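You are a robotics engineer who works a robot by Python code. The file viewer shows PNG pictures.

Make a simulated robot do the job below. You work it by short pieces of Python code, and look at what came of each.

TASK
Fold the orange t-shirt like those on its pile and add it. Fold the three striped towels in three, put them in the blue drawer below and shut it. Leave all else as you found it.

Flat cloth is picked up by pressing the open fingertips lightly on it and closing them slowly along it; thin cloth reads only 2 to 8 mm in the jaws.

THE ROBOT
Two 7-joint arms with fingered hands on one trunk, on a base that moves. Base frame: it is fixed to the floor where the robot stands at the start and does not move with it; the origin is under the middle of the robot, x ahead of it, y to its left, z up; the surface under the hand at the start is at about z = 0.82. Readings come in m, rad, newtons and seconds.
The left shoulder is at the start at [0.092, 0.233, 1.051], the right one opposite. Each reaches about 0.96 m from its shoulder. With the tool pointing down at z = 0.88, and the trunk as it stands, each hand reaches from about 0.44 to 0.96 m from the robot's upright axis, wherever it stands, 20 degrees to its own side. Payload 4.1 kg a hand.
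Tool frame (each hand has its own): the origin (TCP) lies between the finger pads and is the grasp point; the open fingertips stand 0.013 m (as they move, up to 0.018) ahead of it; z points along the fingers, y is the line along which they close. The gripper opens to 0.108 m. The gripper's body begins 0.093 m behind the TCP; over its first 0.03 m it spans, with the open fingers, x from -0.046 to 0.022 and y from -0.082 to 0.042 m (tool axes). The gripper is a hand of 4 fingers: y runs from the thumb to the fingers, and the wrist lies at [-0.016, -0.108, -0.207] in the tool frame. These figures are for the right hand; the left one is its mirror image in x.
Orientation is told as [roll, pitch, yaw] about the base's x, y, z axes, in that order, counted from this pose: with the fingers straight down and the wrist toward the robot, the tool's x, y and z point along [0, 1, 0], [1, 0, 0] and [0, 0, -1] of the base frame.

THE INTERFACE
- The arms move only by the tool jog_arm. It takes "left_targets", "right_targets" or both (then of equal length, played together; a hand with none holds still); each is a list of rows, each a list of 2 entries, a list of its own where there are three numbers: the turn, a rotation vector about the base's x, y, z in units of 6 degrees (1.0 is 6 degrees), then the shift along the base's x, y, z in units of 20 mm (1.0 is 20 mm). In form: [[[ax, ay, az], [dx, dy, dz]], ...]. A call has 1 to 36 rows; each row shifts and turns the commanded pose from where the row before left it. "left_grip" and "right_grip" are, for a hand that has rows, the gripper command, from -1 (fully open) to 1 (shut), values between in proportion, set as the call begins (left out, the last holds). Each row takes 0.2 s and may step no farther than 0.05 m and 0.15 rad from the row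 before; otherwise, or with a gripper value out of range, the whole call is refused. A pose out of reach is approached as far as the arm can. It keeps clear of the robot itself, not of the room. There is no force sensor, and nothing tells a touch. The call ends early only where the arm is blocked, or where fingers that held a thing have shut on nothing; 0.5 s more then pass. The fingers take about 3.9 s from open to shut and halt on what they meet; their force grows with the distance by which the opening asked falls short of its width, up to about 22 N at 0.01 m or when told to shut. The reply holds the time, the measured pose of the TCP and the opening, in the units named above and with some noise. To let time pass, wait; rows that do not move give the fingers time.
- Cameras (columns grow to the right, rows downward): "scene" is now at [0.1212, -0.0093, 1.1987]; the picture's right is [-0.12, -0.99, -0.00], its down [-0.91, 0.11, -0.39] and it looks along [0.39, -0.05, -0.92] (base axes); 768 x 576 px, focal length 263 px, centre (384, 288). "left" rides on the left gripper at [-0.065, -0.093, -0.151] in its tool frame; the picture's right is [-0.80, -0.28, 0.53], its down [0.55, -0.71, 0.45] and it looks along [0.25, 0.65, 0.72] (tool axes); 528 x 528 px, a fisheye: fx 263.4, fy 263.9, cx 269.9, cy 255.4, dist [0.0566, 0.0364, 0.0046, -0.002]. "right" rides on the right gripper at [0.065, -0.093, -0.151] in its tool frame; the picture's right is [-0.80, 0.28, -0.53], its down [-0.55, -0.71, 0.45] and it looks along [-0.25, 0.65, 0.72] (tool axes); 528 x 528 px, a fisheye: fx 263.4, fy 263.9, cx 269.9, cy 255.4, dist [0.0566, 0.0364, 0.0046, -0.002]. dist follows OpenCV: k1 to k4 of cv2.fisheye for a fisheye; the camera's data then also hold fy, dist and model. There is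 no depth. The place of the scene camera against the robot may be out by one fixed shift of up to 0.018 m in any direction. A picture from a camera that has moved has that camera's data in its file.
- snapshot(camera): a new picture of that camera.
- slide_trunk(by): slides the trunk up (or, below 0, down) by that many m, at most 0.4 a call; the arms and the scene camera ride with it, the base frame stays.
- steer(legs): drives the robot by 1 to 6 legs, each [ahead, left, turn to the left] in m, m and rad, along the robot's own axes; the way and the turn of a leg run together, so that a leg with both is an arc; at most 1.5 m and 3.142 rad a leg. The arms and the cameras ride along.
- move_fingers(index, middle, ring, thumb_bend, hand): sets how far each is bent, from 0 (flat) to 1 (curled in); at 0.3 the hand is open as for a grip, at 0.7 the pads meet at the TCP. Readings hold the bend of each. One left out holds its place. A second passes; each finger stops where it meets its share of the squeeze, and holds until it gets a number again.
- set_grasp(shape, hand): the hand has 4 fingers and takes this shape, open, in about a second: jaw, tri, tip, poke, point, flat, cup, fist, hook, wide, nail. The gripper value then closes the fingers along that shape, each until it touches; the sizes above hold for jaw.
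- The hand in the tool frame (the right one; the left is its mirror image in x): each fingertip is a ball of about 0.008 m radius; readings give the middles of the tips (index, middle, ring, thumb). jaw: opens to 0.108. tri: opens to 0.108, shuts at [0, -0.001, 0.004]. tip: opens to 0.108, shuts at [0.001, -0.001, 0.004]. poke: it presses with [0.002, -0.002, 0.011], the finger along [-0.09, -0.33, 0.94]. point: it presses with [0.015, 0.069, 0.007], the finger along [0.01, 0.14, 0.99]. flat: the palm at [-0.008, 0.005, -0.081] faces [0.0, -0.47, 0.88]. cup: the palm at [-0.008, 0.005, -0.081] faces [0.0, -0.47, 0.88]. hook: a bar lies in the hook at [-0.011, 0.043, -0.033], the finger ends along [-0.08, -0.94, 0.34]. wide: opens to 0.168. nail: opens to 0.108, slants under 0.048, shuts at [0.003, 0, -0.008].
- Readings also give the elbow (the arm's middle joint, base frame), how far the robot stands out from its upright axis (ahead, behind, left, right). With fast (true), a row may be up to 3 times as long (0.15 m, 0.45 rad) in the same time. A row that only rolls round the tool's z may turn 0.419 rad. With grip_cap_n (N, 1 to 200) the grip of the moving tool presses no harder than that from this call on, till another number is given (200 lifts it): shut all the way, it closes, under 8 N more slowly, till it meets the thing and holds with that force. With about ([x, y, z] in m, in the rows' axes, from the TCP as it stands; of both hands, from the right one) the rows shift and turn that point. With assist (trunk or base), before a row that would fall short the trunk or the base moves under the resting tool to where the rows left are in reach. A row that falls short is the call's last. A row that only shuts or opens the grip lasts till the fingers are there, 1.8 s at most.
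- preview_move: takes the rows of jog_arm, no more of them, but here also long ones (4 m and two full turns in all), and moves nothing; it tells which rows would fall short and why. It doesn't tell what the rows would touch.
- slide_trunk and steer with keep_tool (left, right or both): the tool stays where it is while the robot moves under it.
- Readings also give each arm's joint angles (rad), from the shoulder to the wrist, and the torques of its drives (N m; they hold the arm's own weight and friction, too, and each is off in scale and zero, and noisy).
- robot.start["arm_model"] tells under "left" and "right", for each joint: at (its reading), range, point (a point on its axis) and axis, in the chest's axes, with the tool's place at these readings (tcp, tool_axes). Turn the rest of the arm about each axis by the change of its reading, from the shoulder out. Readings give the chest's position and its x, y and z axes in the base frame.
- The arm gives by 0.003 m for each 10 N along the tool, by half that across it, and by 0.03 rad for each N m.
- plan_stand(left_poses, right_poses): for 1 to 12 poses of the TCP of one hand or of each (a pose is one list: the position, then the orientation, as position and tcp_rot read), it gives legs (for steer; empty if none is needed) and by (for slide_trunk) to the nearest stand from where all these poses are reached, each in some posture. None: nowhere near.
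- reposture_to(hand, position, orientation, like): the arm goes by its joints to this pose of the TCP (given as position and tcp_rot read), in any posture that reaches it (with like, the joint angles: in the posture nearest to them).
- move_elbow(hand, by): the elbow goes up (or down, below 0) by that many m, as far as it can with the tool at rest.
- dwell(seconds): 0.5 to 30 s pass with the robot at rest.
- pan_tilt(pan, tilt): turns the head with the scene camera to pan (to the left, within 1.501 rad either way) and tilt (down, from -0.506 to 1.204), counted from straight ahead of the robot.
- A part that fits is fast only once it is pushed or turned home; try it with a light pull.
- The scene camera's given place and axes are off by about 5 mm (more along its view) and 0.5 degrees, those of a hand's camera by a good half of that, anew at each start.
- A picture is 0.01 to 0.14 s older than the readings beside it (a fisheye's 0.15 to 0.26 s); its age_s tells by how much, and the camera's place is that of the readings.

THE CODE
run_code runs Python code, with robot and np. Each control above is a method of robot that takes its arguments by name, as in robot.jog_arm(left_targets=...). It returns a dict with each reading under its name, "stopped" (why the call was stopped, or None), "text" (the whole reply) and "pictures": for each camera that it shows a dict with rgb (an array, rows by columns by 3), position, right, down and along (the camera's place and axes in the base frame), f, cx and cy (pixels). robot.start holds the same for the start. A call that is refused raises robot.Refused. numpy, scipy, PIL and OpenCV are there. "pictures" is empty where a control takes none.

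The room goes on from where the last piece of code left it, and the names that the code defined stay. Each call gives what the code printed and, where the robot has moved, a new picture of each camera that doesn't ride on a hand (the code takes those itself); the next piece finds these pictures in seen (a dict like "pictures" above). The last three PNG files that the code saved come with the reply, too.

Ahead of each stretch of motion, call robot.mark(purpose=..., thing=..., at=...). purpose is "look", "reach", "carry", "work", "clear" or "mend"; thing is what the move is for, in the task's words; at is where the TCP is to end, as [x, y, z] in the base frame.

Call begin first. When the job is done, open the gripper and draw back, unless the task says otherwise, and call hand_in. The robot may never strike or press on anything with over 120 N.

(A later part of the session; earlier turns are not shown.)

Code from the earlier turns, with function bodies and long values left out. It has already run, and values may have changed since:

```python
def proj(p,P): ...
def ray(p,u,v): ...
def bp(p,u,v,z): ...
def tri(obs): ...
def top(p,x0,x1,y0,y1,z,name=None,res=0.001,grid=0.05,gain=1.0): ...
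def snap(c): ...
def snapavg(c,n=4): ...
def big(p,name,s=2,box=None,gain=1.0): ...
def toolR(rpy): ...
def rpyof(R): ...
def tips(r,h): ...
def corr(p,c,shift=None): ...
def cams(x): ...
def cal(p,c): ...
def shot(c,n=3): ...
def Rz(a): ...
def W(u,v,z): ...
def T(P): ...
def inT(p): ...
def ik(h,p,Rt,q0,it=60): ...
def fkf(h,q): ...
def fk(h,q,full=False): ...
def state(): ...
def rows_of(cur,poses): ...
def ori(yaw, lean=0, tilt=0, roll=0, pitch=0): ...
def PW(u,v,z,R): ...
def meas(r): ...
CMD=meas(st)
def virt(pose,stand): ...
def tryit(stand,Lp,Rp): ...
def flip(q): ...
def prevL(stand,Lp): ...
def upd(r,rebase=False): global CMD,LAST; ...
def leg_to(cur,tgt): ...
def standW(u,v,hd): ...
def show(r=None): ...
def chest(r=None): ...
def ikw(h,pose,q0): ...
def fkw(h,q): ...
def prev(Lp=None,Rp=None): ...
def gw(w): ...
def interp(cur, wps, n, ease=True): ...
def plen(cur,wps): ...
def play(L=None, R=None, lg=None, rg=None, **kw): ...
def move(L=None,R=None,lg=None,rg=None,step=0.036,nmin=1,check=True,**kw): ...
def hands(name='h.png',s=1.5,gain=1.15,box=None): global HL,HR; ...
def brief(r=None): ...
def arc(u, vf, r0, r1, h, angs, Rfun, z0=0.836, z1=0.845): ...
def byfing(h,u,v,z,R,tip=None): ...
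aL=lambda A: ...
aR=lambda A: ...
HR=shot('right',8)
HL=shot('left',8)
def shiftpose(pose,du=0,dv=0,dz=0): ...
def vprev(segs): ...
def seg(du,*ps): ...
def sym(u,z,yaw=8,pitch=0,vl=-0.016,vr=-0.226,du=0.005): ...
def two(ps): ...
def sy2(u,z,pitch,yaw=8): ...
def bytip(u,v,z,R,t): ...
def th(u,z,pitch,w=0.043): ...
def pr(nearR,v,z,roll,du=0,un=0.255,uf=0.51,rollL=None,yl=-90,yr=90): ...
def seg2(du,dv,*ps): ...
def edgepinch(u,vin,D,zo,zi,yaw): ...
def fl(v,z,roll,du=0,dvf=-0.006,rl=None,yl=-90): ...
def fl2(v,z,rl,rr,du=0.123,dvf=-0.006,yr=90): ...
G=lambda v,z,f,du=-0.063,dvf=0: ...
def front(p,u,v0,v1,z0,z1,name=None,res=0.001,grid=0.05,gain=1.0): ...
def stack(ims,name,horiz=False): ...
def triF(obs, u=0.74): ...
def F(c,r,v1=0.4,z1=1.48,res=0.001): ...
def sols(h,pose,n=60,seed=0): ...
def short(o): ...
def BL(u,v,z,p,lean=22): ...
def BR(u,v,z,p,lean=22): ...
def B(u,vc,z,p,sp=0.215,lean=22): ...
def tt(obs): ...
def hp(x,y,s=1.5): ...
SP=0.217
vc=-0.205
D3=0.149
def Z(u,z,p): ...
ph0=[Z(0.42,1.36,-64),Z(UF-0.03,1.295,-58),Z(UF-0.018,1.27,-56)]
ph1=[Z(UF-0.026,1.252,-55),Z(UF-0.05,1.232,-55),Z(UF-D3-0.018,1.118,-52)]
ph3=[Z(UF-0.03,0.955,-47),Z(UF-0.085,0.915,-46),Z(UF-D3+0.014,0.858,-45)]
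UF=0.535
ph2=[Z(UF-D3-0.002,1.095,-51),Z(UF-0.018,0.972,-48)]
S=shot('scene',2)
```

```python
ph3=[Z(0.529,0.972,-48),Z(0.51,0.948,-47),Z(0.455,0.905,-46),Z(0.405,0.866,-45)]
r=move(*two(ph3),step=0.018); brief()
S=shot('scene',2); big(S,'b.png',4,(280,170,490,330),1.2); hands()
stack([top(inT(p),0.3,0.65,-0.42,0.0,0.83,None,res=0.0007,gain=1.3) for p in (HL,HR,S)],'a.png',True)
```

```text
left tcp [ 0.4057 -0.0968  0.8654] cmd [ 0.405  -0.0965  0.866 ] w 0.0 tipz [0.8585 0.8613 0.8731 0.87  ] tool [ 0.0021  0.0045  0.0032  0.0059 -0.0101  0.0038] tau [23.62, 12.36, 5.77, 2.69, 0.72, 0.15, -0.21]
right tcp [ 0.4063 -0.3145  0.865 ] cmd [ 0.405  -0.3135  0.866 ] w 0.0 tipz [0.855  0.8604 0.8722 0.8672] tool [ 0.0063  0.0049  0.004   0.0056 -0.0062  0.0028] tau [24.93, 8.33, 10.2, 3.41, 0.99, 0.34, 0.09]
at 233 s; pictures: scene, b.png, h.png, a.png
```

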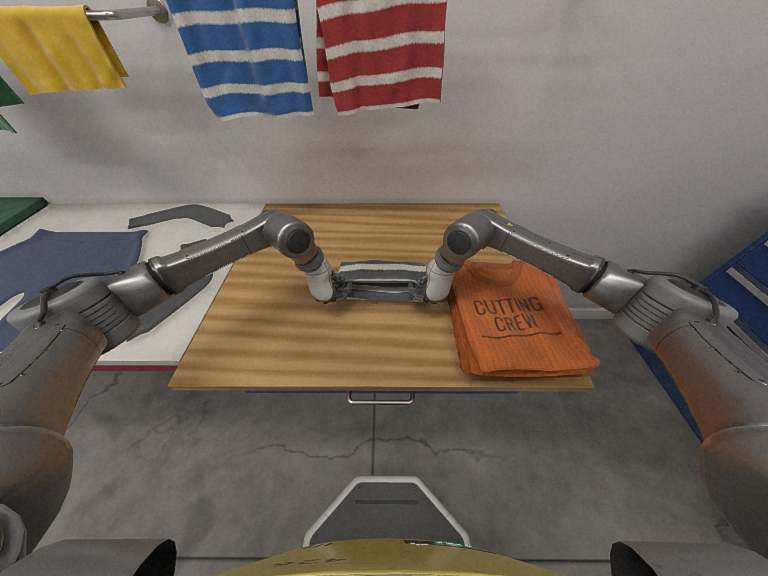

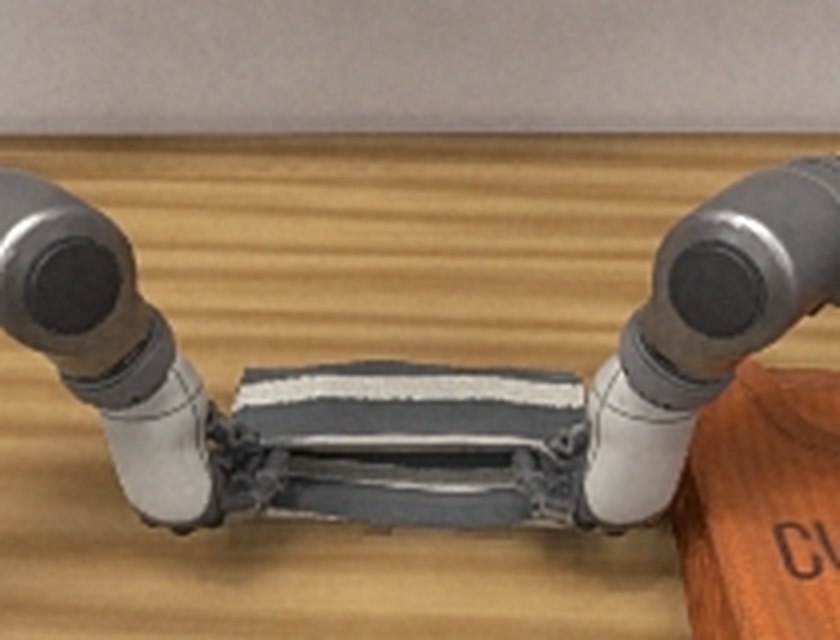

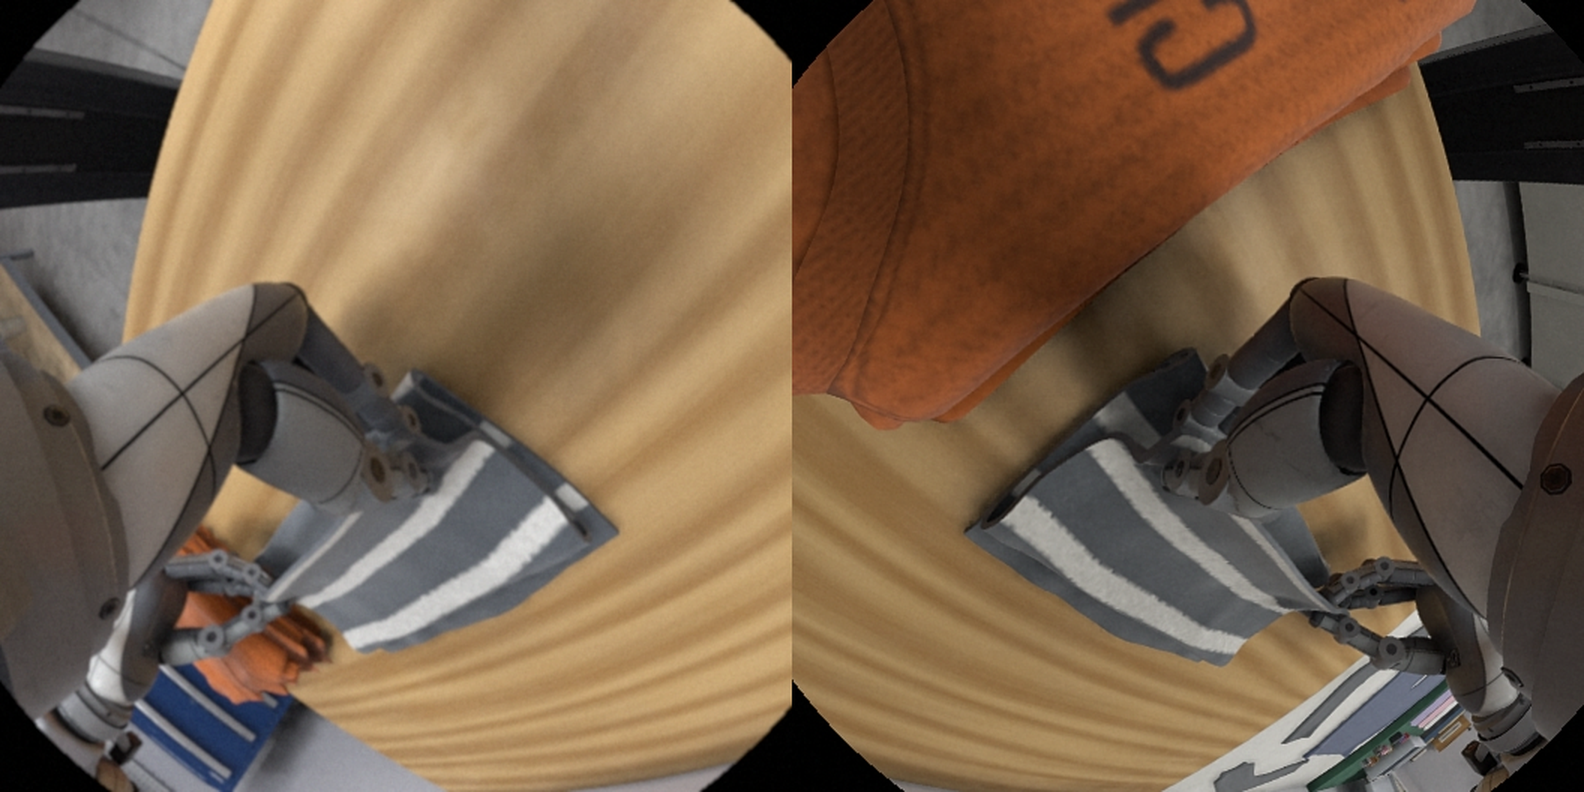

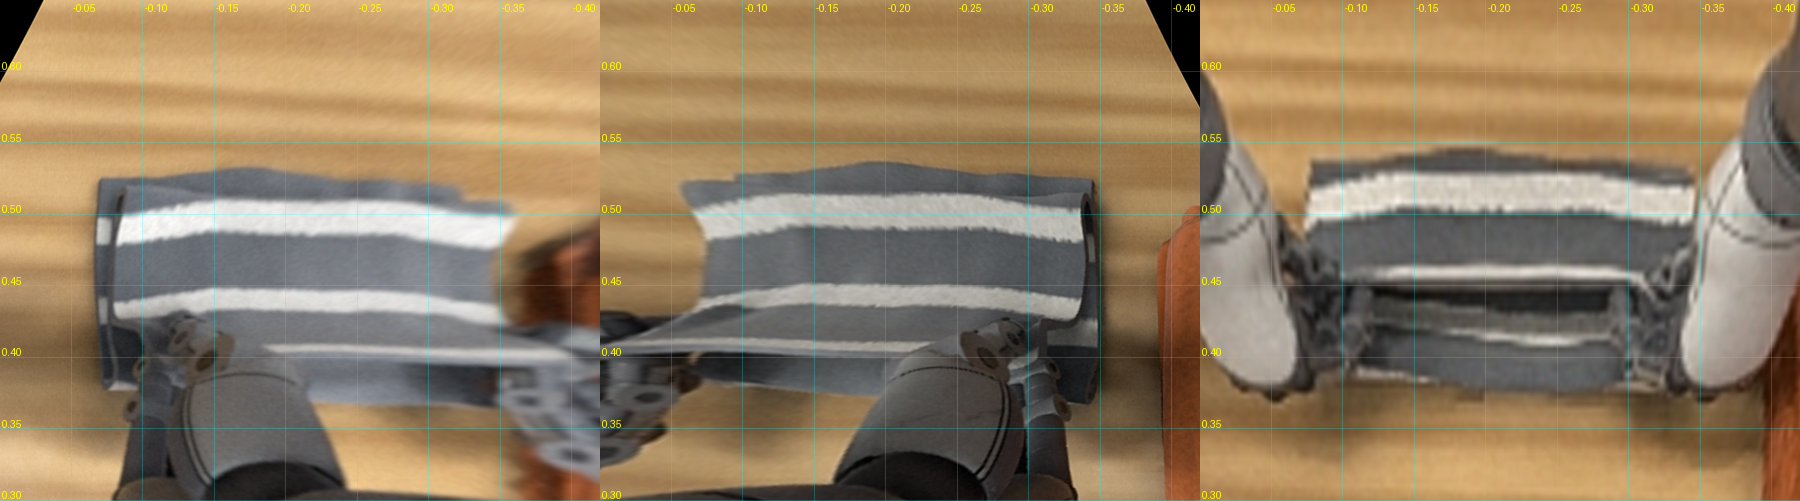

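```python
r=move(*two([Z(0.395,0.857,-46)]),step=0.01,nmin=2)
robot.mark(purpose='clear',thing='grey striped towel',at=[float(x) for x in Z(0.335,0.92,-54)[1][0]])
seq=[Z(0.395,0.858,-46),Z(0.395,0.860,-46),Z(0.394,0.862,-46),Z(0.392,0.863,-46),Z(0.383,0.864,-46),Z(0.368,0.866,-47),Z(0.352,0.872,-48),Z(0.34,0.89,-50),Z(0.335,0.92,-54)]
r=play(*two(seq),lg=gw(0.024),rg=gw(0.024)); brief()
S=shot('scene',3); big(S,'b.png',4,(280,200,490,360),1.2); hands()
stack([top(inT(p),0.3,0.65,-0.42,0.0,0.83,None,res=0.0007,gain=1.3) for p in (HL,HR,S)],'a.png',True)
```

```text
left tcp [ 0.3355 -0.0958  0.9188] cmd [ 0.335  -0.0965  0.92  ] w 0.0245 tipz [0.8981 0.9029 0.9091 0.9347] tool [ 0.0204  0.004   0.0203  0.0035 -0.0211  0.0027] tau [20.07, 11.55, 5.25, 2.35, 0.82, -0.6, -0.28]
right tcp [ 0.3369 -0.3143  0.9195] cmd [ 0.335  -0.3135  0.92  ] w 0.0235 tipz [0.8994 0.9032 0.9101 0.9353] tool [ 0.02    0.0035  0.02    0.0049 -0.0214  0.0033] tau [21.7, 7.47, 9.58, 3.99, 1.02, -0.16, 0.03]
at 237 s; pictures: scene, b.png, h.png, a.png
```

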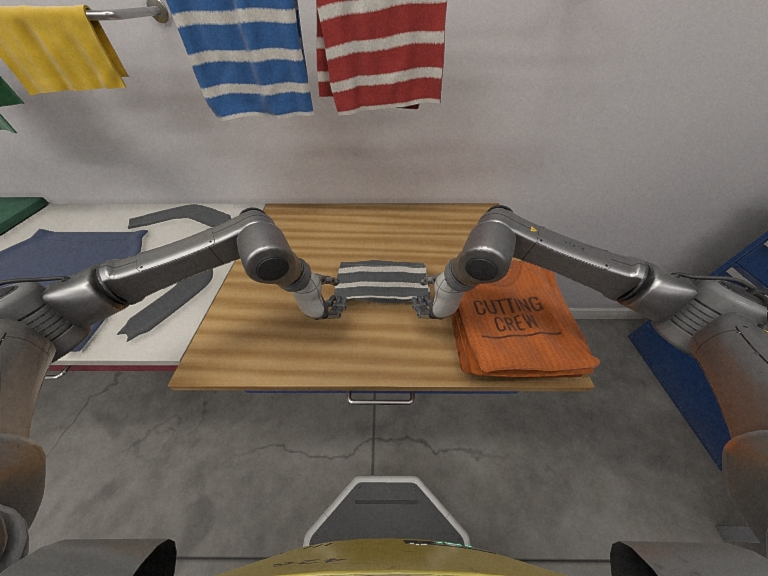

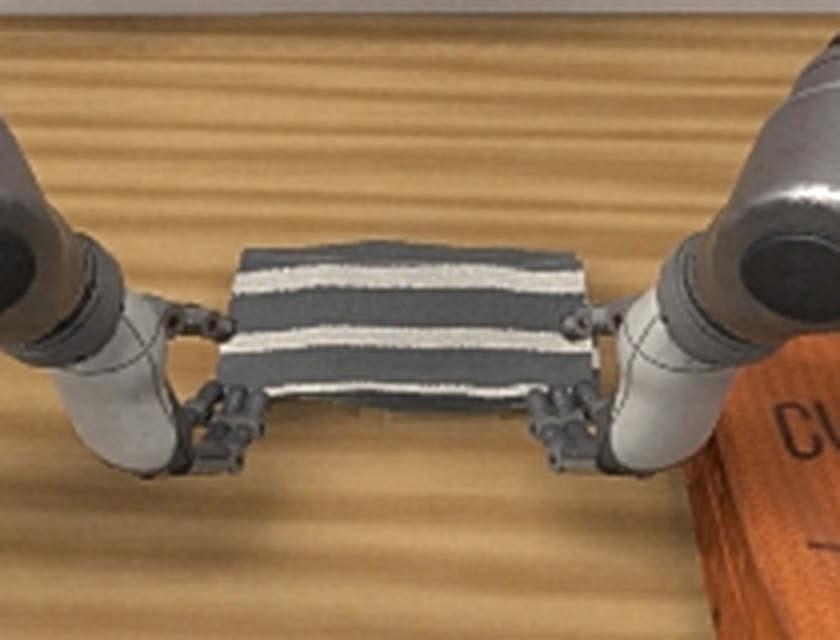

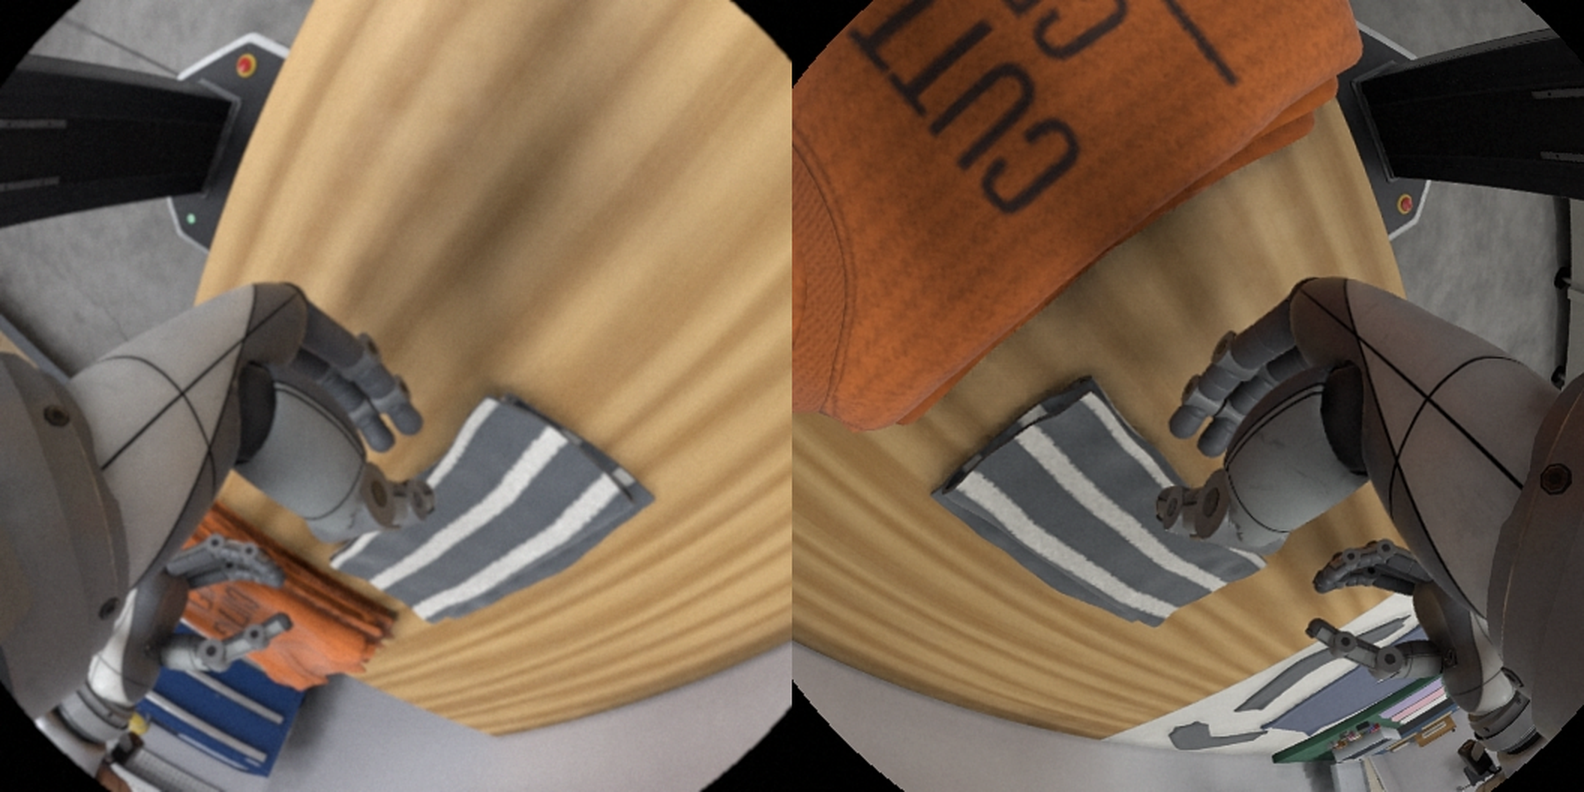

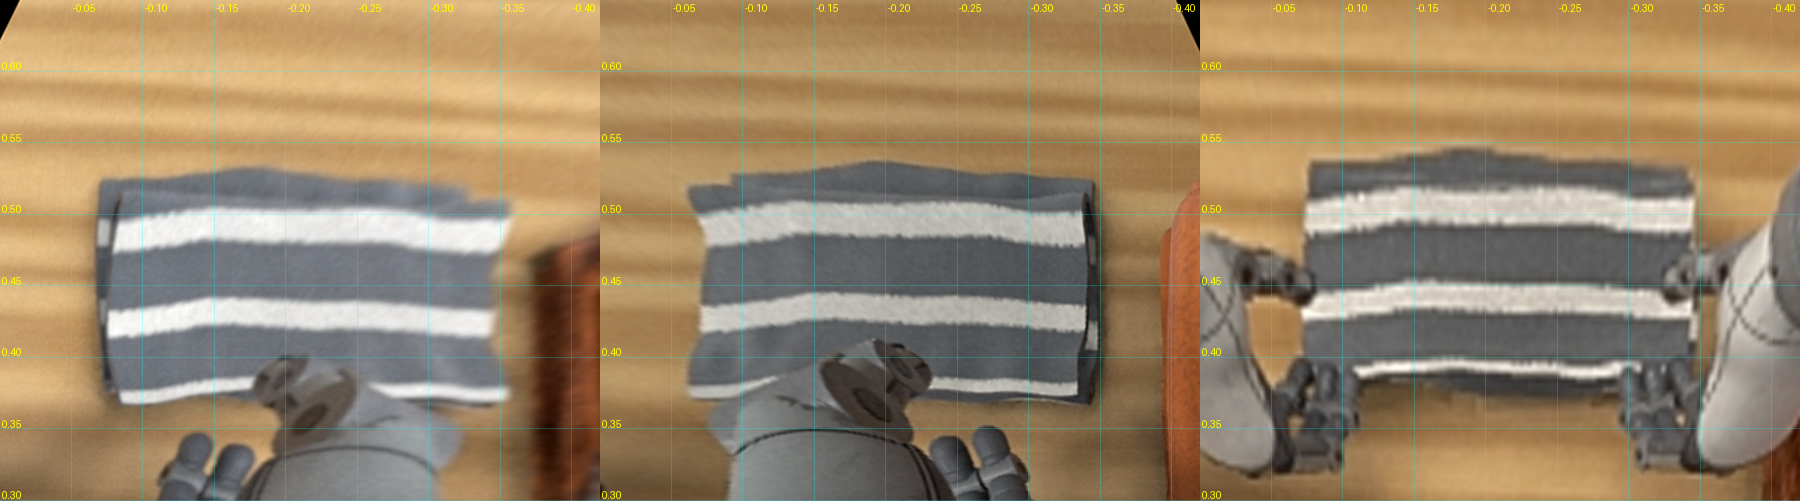

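```python
vc=-0.225
L,R=two([B(0.40,-0.21,0.99,-66,SP,24),B(0.52,vc,1.08,-88,SP,24),B(0.61,vc,1.12,-115,SP,24)])
L+=[BL(0.676,-0.12,1.143,-140,24)]; R+=[BR(0.668,-0.33,1.16,-140,24)]
L2=[BL(0.686,-0.12,1.215,-140,24)];R2=[BR(0.676,-0.33,1.237,-140,24)]
a,b=two([B(u,vc,z,p,0.213,24) for u,z,p in [(0.65,1.25,-134),(0.58,1.29,-120),(0.49,1.36,-100),(0.40,1.38,-84),(0.33,1.38,-72)]])
print(prev(L+L2+a,R+R2+b))
robot.mark(purpose='reach',thing='red striped towel',at=[float(x) for x in R[-1][0]])
r=move(L,R,lg=gw(0.052),rg=gw(0.052),step=0.036); show()
S=shot('scene',3); hands(); big(S,'a.png',4,(300,60,470,180),1.2)
```

```text
every row is in reach
t 240.9 base [-0.232 -0.226] 0.1 chest z 1.2112
left tcp [ 0.6773 -0.1198  1.1426] cmd [ 0.676 -0.12   1.143] rpy [-155.8   40.2    0.4] w 0.0497 bend [0.51, 0.51, 0.51, 0.51]
   tips [[0.7086, -0.1125, 1.1261], [0.7029, -0.1303, 1.1197], [0.696, -0.1446, 1.1116], [0.6523, -0.1247, 1.1654]] 
   q [0.894, 0.419, -0.353, 1.131, -2.88, 0.12, 0.077] tau [27.78, 8.57, 4.02, 7.22, 0.51, -1.3, -0.44]
right tcp [ 0.6699 -0.3307  1.159 ] cmd [ 0.668 -0.33   1.16 ] rpy [156.3  40.1   0.4] w 0.0509 bend [0.51, 0.51, 0.51, 0.51]
   tips [[0.7001, -0.3374, 1.1433], [0.6951, -0.3195, 1.1369], [0.6886, -0.3052, 1.1285], [0.6448, -0.3268, 1.1821]] 
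   q [0.89, 0.442, -0.349, 1.187, -2.859, 0.161, 0.079] tau [28.61, 7.32, 7.44, 7.98, 0.69, -0.96, -0.09]
at 241 s; pictures: scene, h.png, a.png
```

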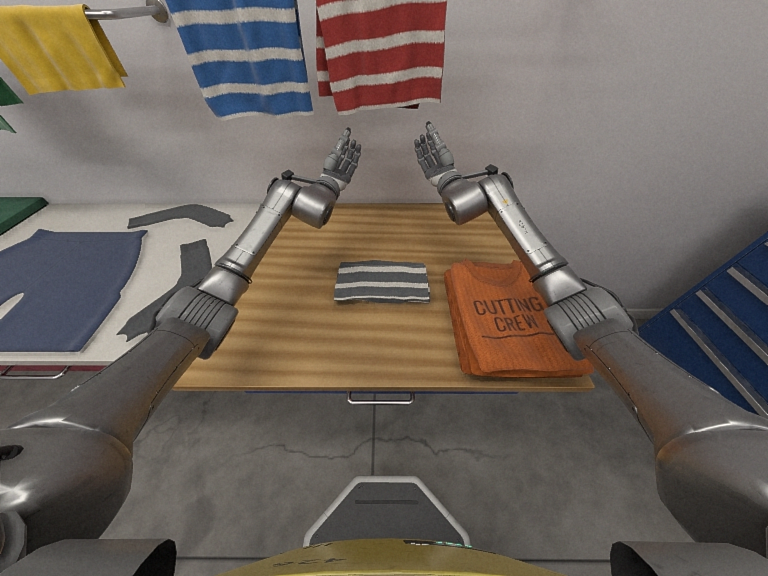

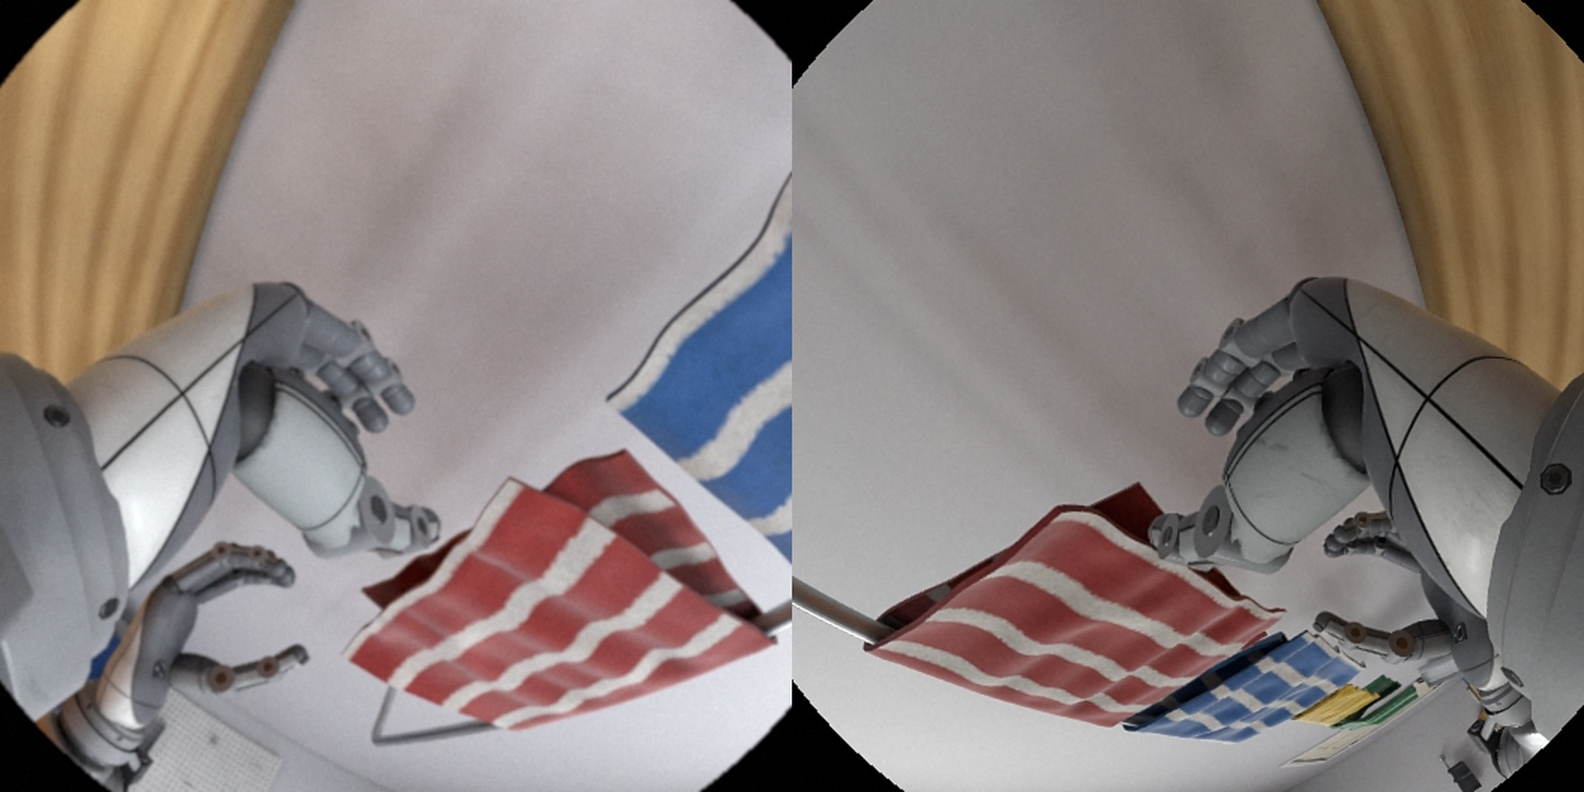

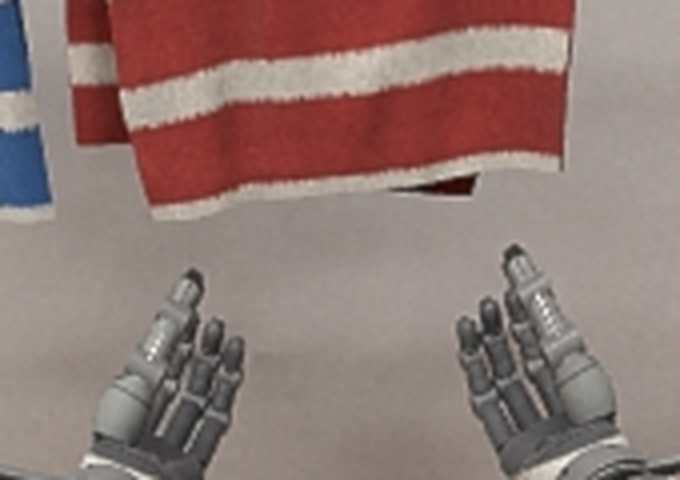

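```python
def sp_(x,y,box=(300,60),s=4): return (S,box[0]+x/s-0.375,box[1]+y/s-0.375)
print('red BL',tt([hp(510,478),hp(1286,610),sp_(155,221)]))
print('red BR',tt([hp(343,653),hp(1060,507),sp_(563,171)]))
print('red back BR',tt([hp(361,589),hp(1139,483),sp_(473,195)]))
print('red back BL',tt([hp(625,451),sp_(76,145)]))
print('blue BR',tt([hp(607,400),sp_(54,218)]))
```

```text
red BL (array([ 0.6938, -0.101 ,  1.1915]), [[0.9, -0.5], [-0.5, 0.3], [0.3, 0.5]])
red BR (array([ 0.6794, -0.3504,  1.2206]), [[0.1, 0.7], [-3.6, -1.5], [-1.1, 1.0]])
red back BR (array([ 0.7186, -0.3026,  1.1978]), [[0.7, 0.7], [-1.7, -0.8], [-0.5, 1.0]])
red back BL (array([ 0.7062, -0.0559,  1.2294]), [[1.0, -0.2], [0.3, 0.2]])
blue BR (array([ 0.6911, -0.038 ,  1.1946]), [[1.4, -0.3], [0.3, 0.3]])
at 241 s; pictures: none, as the robot has not moved
```

```python
gl=BL(0.688,-0.121,1.211,-140,24); gr=BR(0.673,-0.330,1.237,-140,24)
robot.mark(purpose='reach',thing='red striped towel',at=[float(x) for x in gr[0]])
r=move([BL(0.686,-0.121,1.172,-140,24),gl],[BR(0.671,-0.330,1.195,-140,24),gr],step=0.02)
r=play([gl],[gr],lg=1,rg=1); brief()
S=shot('scene',3); hands(); big(S,'a.png',4,(300,60,470,180),1.2)
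def zlay(vc,UF,SP):
    Z=lambda u,z,p: B(u,vc,z,p,SP,24)
    p0=[Z(UF-0.012,1.27,-56)]
    p1=[Z(UF-0.02,1.252,-55),Z(UF-0.045,1.232,-55),Z(UF-0.158,1.122,-52)]
    p2=[Z(UF-0.147,1.097,-51),Z(UF-0.006,0.972,-48)]
    p3=[Z(UF-0.025,0.948,-47),Z(UF-0.08,0.905,-46),Z(UF-0.128,0.866,-45)]
    p4=[Z(UF-0.138,0.857,-46),Z(UF-0.19,0.87,-48),Z(UF-0.195,0.92,-54)]
    return p0,p1,p2,p3,p4
vc=-0.225
pull=[B(u,v,z,p,0.216,24) for u,v,z,p in [(0.645,vc,1.25,-134),(0.58,vc,1.29,-120),(0.49,vc,1.35,-100),(0.40,vc,1.37,-82),(0.32,-0.21,1.36,-68)]]
print(prev(*two(pull+sum(zlay(-0.19,0.325,0.216),[]))))
```

```text
left tcp [ 0.6891 -0.1207  1.2104] cmd [ 0.688 -0.121  1.211] w 0.0 tipz [1.2151 1.209  1.2021 1.2194] tool [ 0.0028  0.0048  0.004   0.0061 -0.0088  0.0042] tau [29.72, 9.5, 3.56, 6.16, 0.69, -1.57, -0.34]
right tcp [ 0.6747 -0.3309  1.2365] cmd [ 0.673 -0.33   1.237] w 0.0 tipz [1.2404 1.235  1.2272 1.2463] tool [ 0.0023  0.004   0.0034  0.0051 -0.011   0.0032] tau [29.38, 7.0, 6.31, 8.1, 0.8, -1.02, -0.08]
left hand would fall short: row 17 (row 17: joint 4 at its end (1 is at the shoulder); short by 0.025 m and 0.052 rad; the last pose is in reach with the trunk moved by 0.05 m; with assist the robot looks for a place from which the rows are in reach)
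right hand would fall short: row 17 (row 17: joint 4 at its end (1 is at the shoulder); short by 0.013 m and 0.035 rad; the last pose is in reach with the trunk moved by 0.05 m; with assist the robot looks for a place from which the rows are in reach)
at 247 s; pictures: scene, h.png, a.png
```

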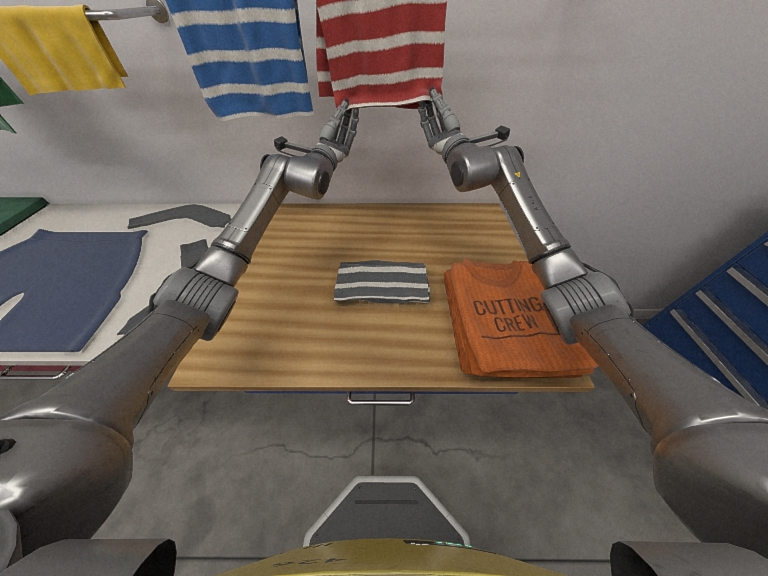

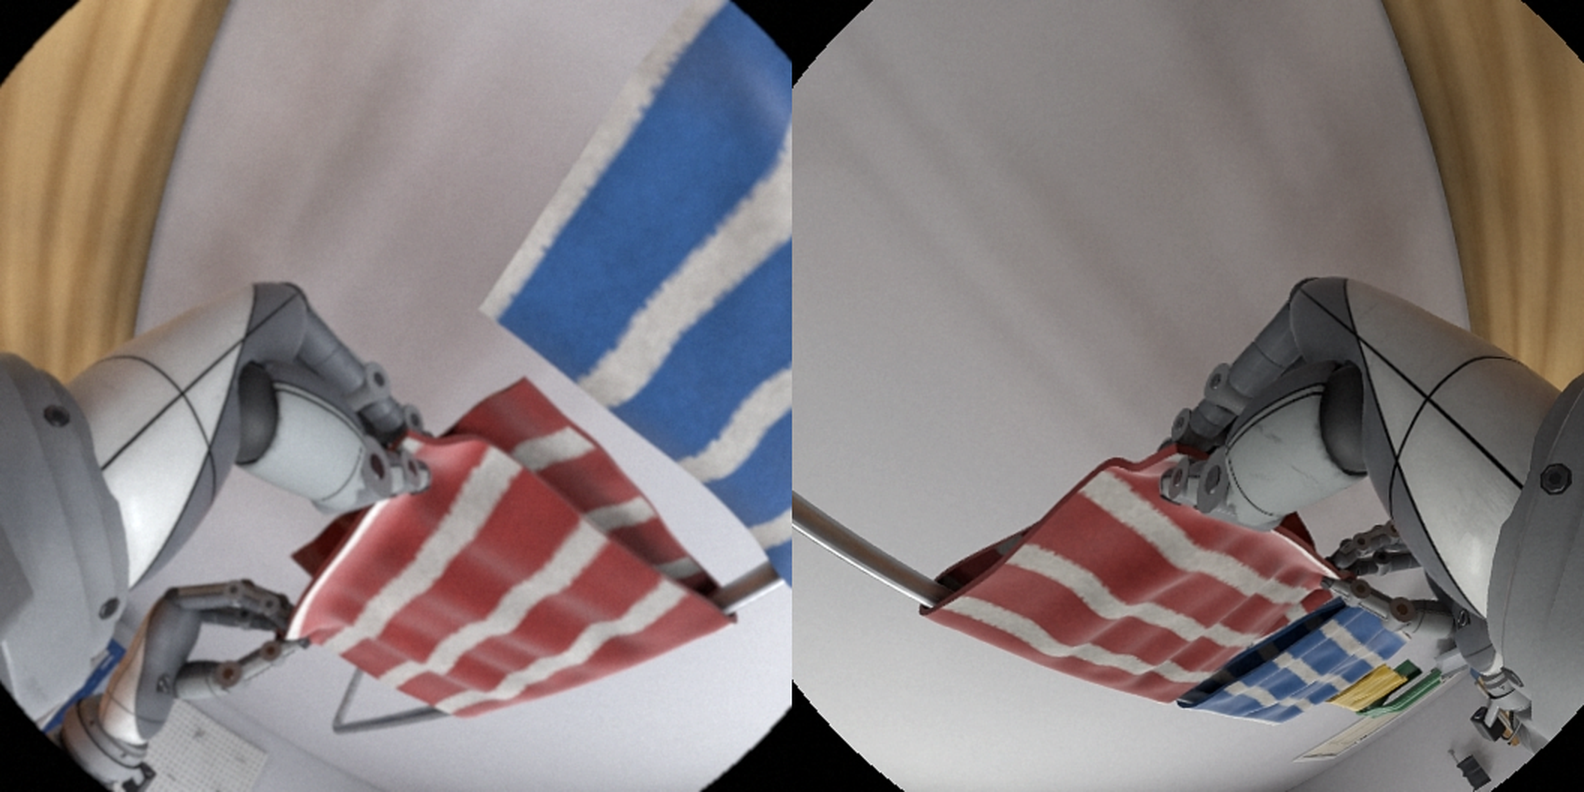

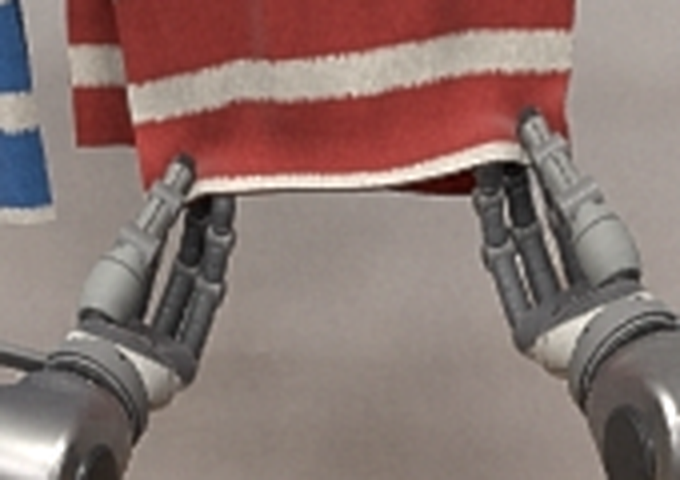

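```python
SP=0.216
robot.mark(purpose='carry',thing='red striped towel',at=[float(x) for x in pull[-1][1][0]])
r=move(*two(pull),step=0.028); brief()
S=shot('scene',1)
```

```text
left tcp [ 0.3211 -0.1008  1.3588] cmd [ 0.32  -0.102  1.36 ] w 0.0 tipz [1.353  1.3546 1.362  1.3651] tool [ 0.0028  0.0048  0.0033  0.0059 -0.0083  0.0038] tau [21.05, 7.31, 3.32, -1.25, 0.12, -0.3, -0.28]
right tcp [ 0.3216 -0.3177  1.359 ] cmd [ 0.32  -0.318  1.36 ] w 0.0 tipz [1.3542 1.3541 1.363  1.3664] tool [ 0.0023  0.004   0.0042  0.0068 -0.0097  0.0037] tau [22.78, 6.32, 7.06, -2.11, 0.35, -0.09, -0.05]
at 251 s; pictures: scene
```

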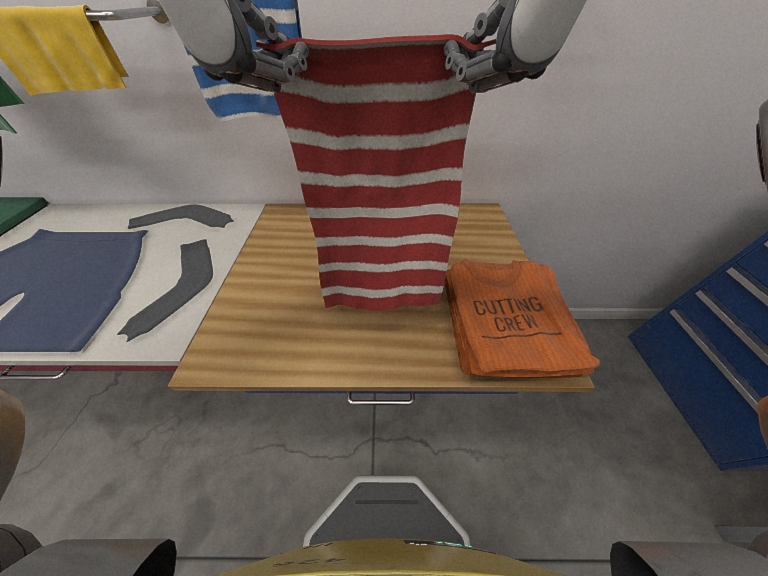

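```python
S=shot('scene',3); hands()
front(S,0.34,-0.42,0.0,0.85,1.40,'a.png',res=0.0006,gain=1.3)
p0,p1,p2,p3,p4=zlay(-0.19,0.325,SP)
print(prev(*two(p0+p1+p2+p3+[p4[0],B(0.14,-0.19,0.868,-44,SP,24),B(0.14,-0.19,0.91,-42,SP,24)])))
```

```text
every row is in reach
at 254 s; pictures: scene, h.png, a.png
```

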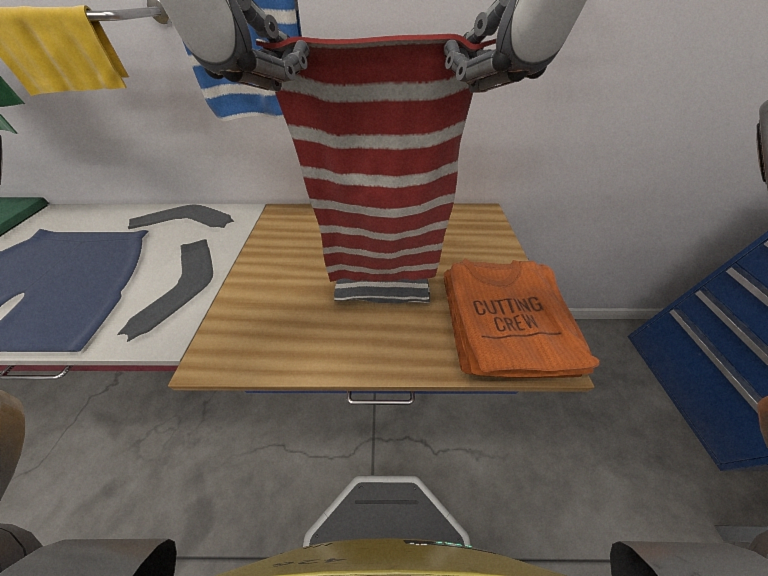

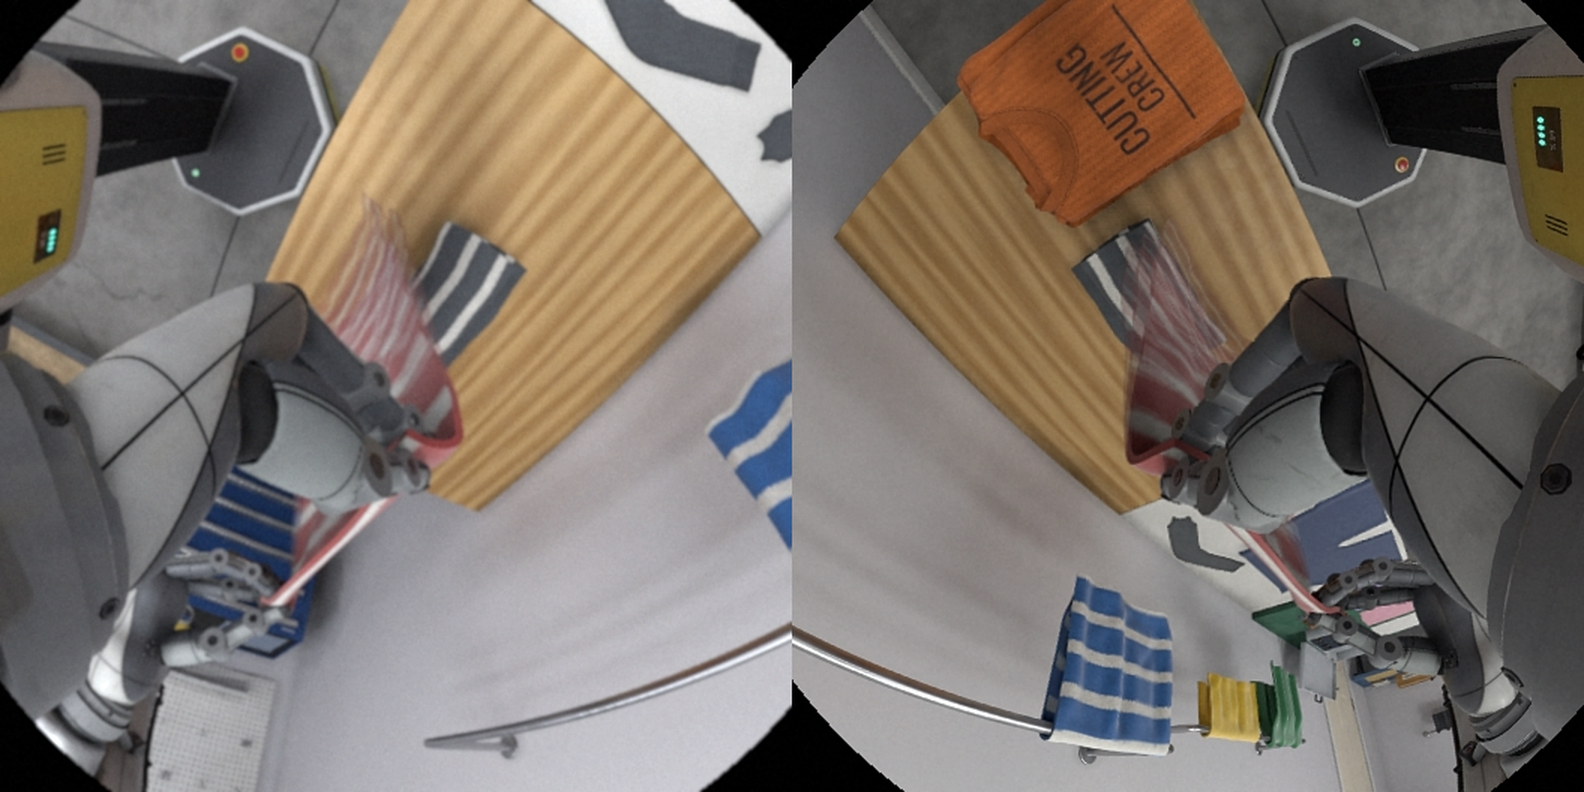

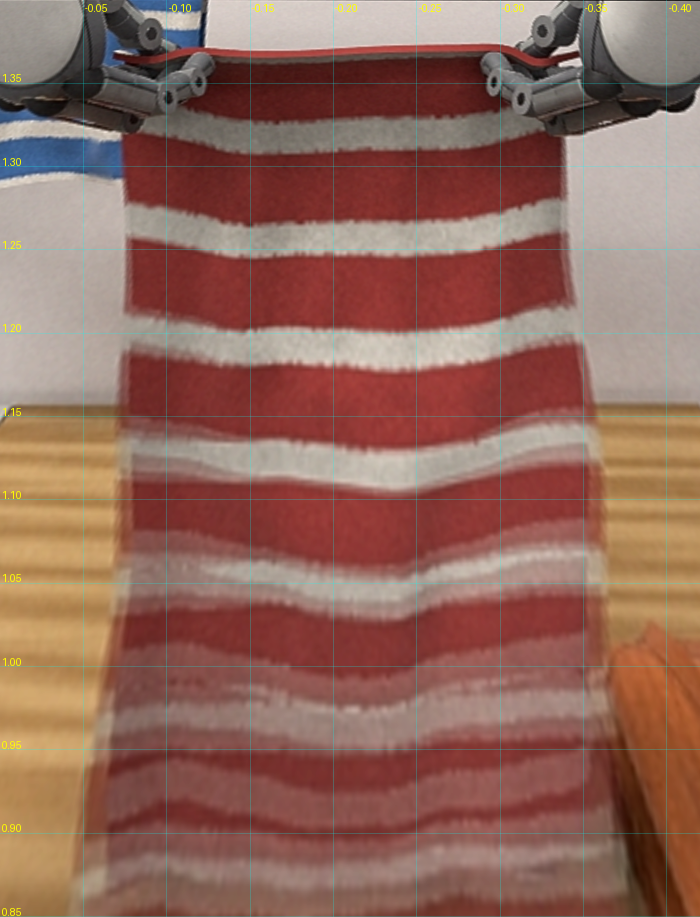

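```python
robot.mark(purpose='work',thing='red striped towel',at=[float(x) for x in p0[-1][1][0]])
r=move(*two(p0),step=0.012)
r=upd(robot.dwell(seconds=2.0))
def hemrow(p,col=385,r0=240,r1=350,test=lambda c:(c[:,0]>1.7*c[:,1])&(c[:,0]>1.7*c[:,2])):
    c=p['rgb'][r0:r1,col-6:col+6].astype(float).mean(1); k=np.where(test(c))[0]; return r0+k.max() if len(k) else None
print([hemrow(shot('scene',1)) for i in range(4)])
S=shot('scene',1); big(S,'a.png',3,(250,60,520,350),1.2)
```

```text
[np.int64(315), np.int64(315), np.int64(315), np.int64(315)]
at 259 s; pictures: scene, a.png
```

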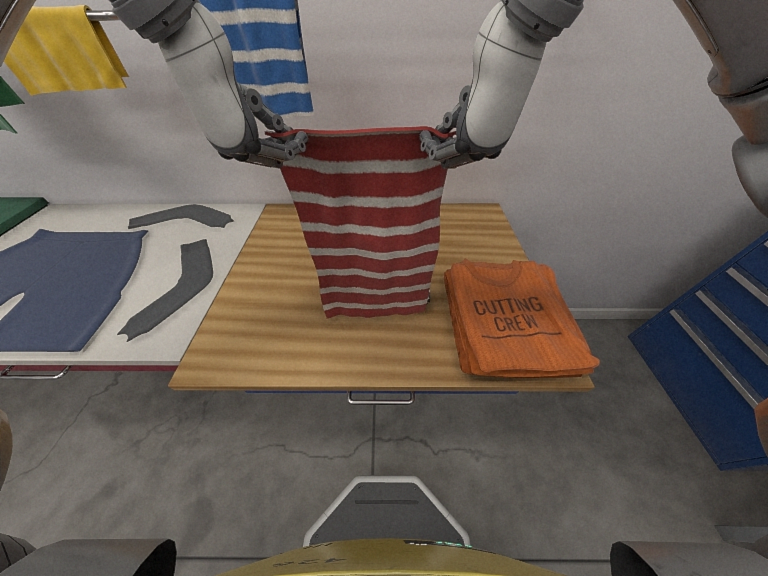

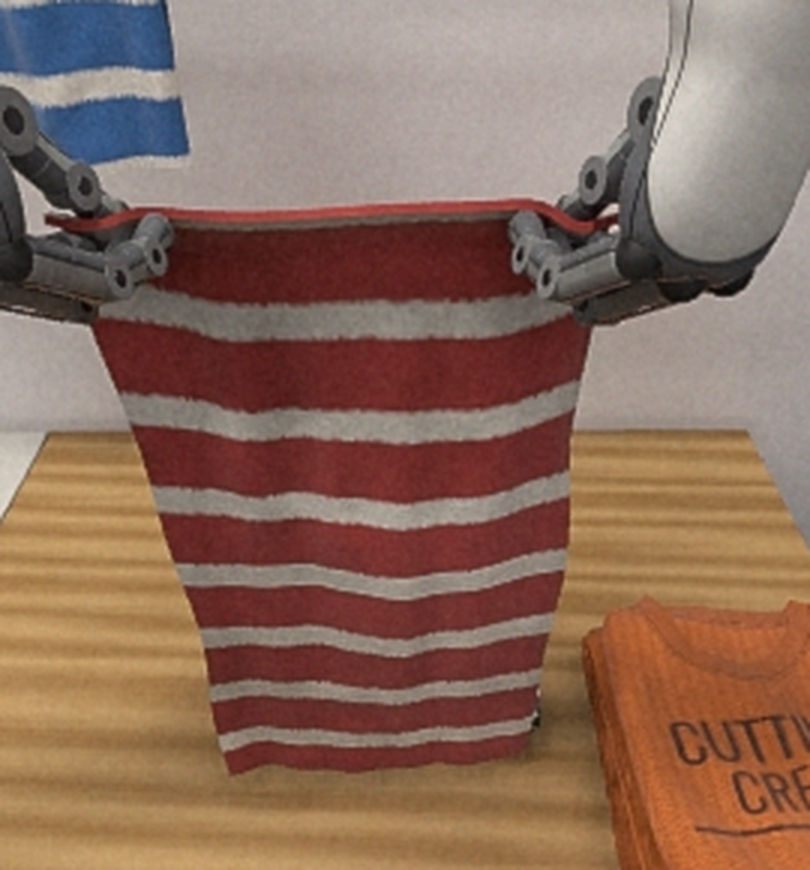

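```python
def chain(phases,step=0.02):
    Ls=[];Rs=[];cl,cr=CMD['left'],CMD['right']
    for ph in phases:
        L,R=two(ph); n=max(1,int(np.ceil(max(plen(cl,L),plen(cr,R))/step)))
        Ls+=interp(cl,L,n); Rs+=interp(cr,R,n); cl,cr=L[-1],R[-1]
    return Ls,Rs
Ls,Rs=chain([p1,p2,p3],0.02); print(len(Ls)); o=prev(Ls,Rs); print(o)
if 'every row is in reach' in o:
    robot.mark(purpose='work',thing='red striped towel',at=[float(x) for x in Rs[-1][0]])
    r=play(Ls,Rs); brief()
    S=shot('scene',2); big(S,'b.png',4,(270,240,490,410),1.2); hands()
    stack([top(inT(p),0.08,0.43,-0.42,0.0,0.83,None,res=0.0007,gain=1.3) for p in (HL,HR,S)],'a.png',True)
```

```text
31
every row is in reach
left tcp [ 0.1979 -0.0814  0.8655] cmd [ 0.197 -0.082  0.866] w 0.0 tipz [0.8575 0.8611 0.8723 0.8688] tool [ 0.0028  0.0048  0.0033  0.0059 -0.0083  0.0038] tau [15.66, 12.27, 4.3, 3.89, 0.75, 0.1, -0.18]
right tcp [ 0.1987 -0.2982  0.8659] cmd [ 0.197 -0.298  0.866] w 0.0 tipz [0.8593 0.8612 0.874  0.8699] tool [ 0.0023  0.004   0.0042  0.0068 -0.0097  0.0037] tau [18.62, 8.24, 7.81, 4.25, 1.05, 0.29, 0.08]
at 265 s; pictures: scene, b.png, h.png, a.png
```

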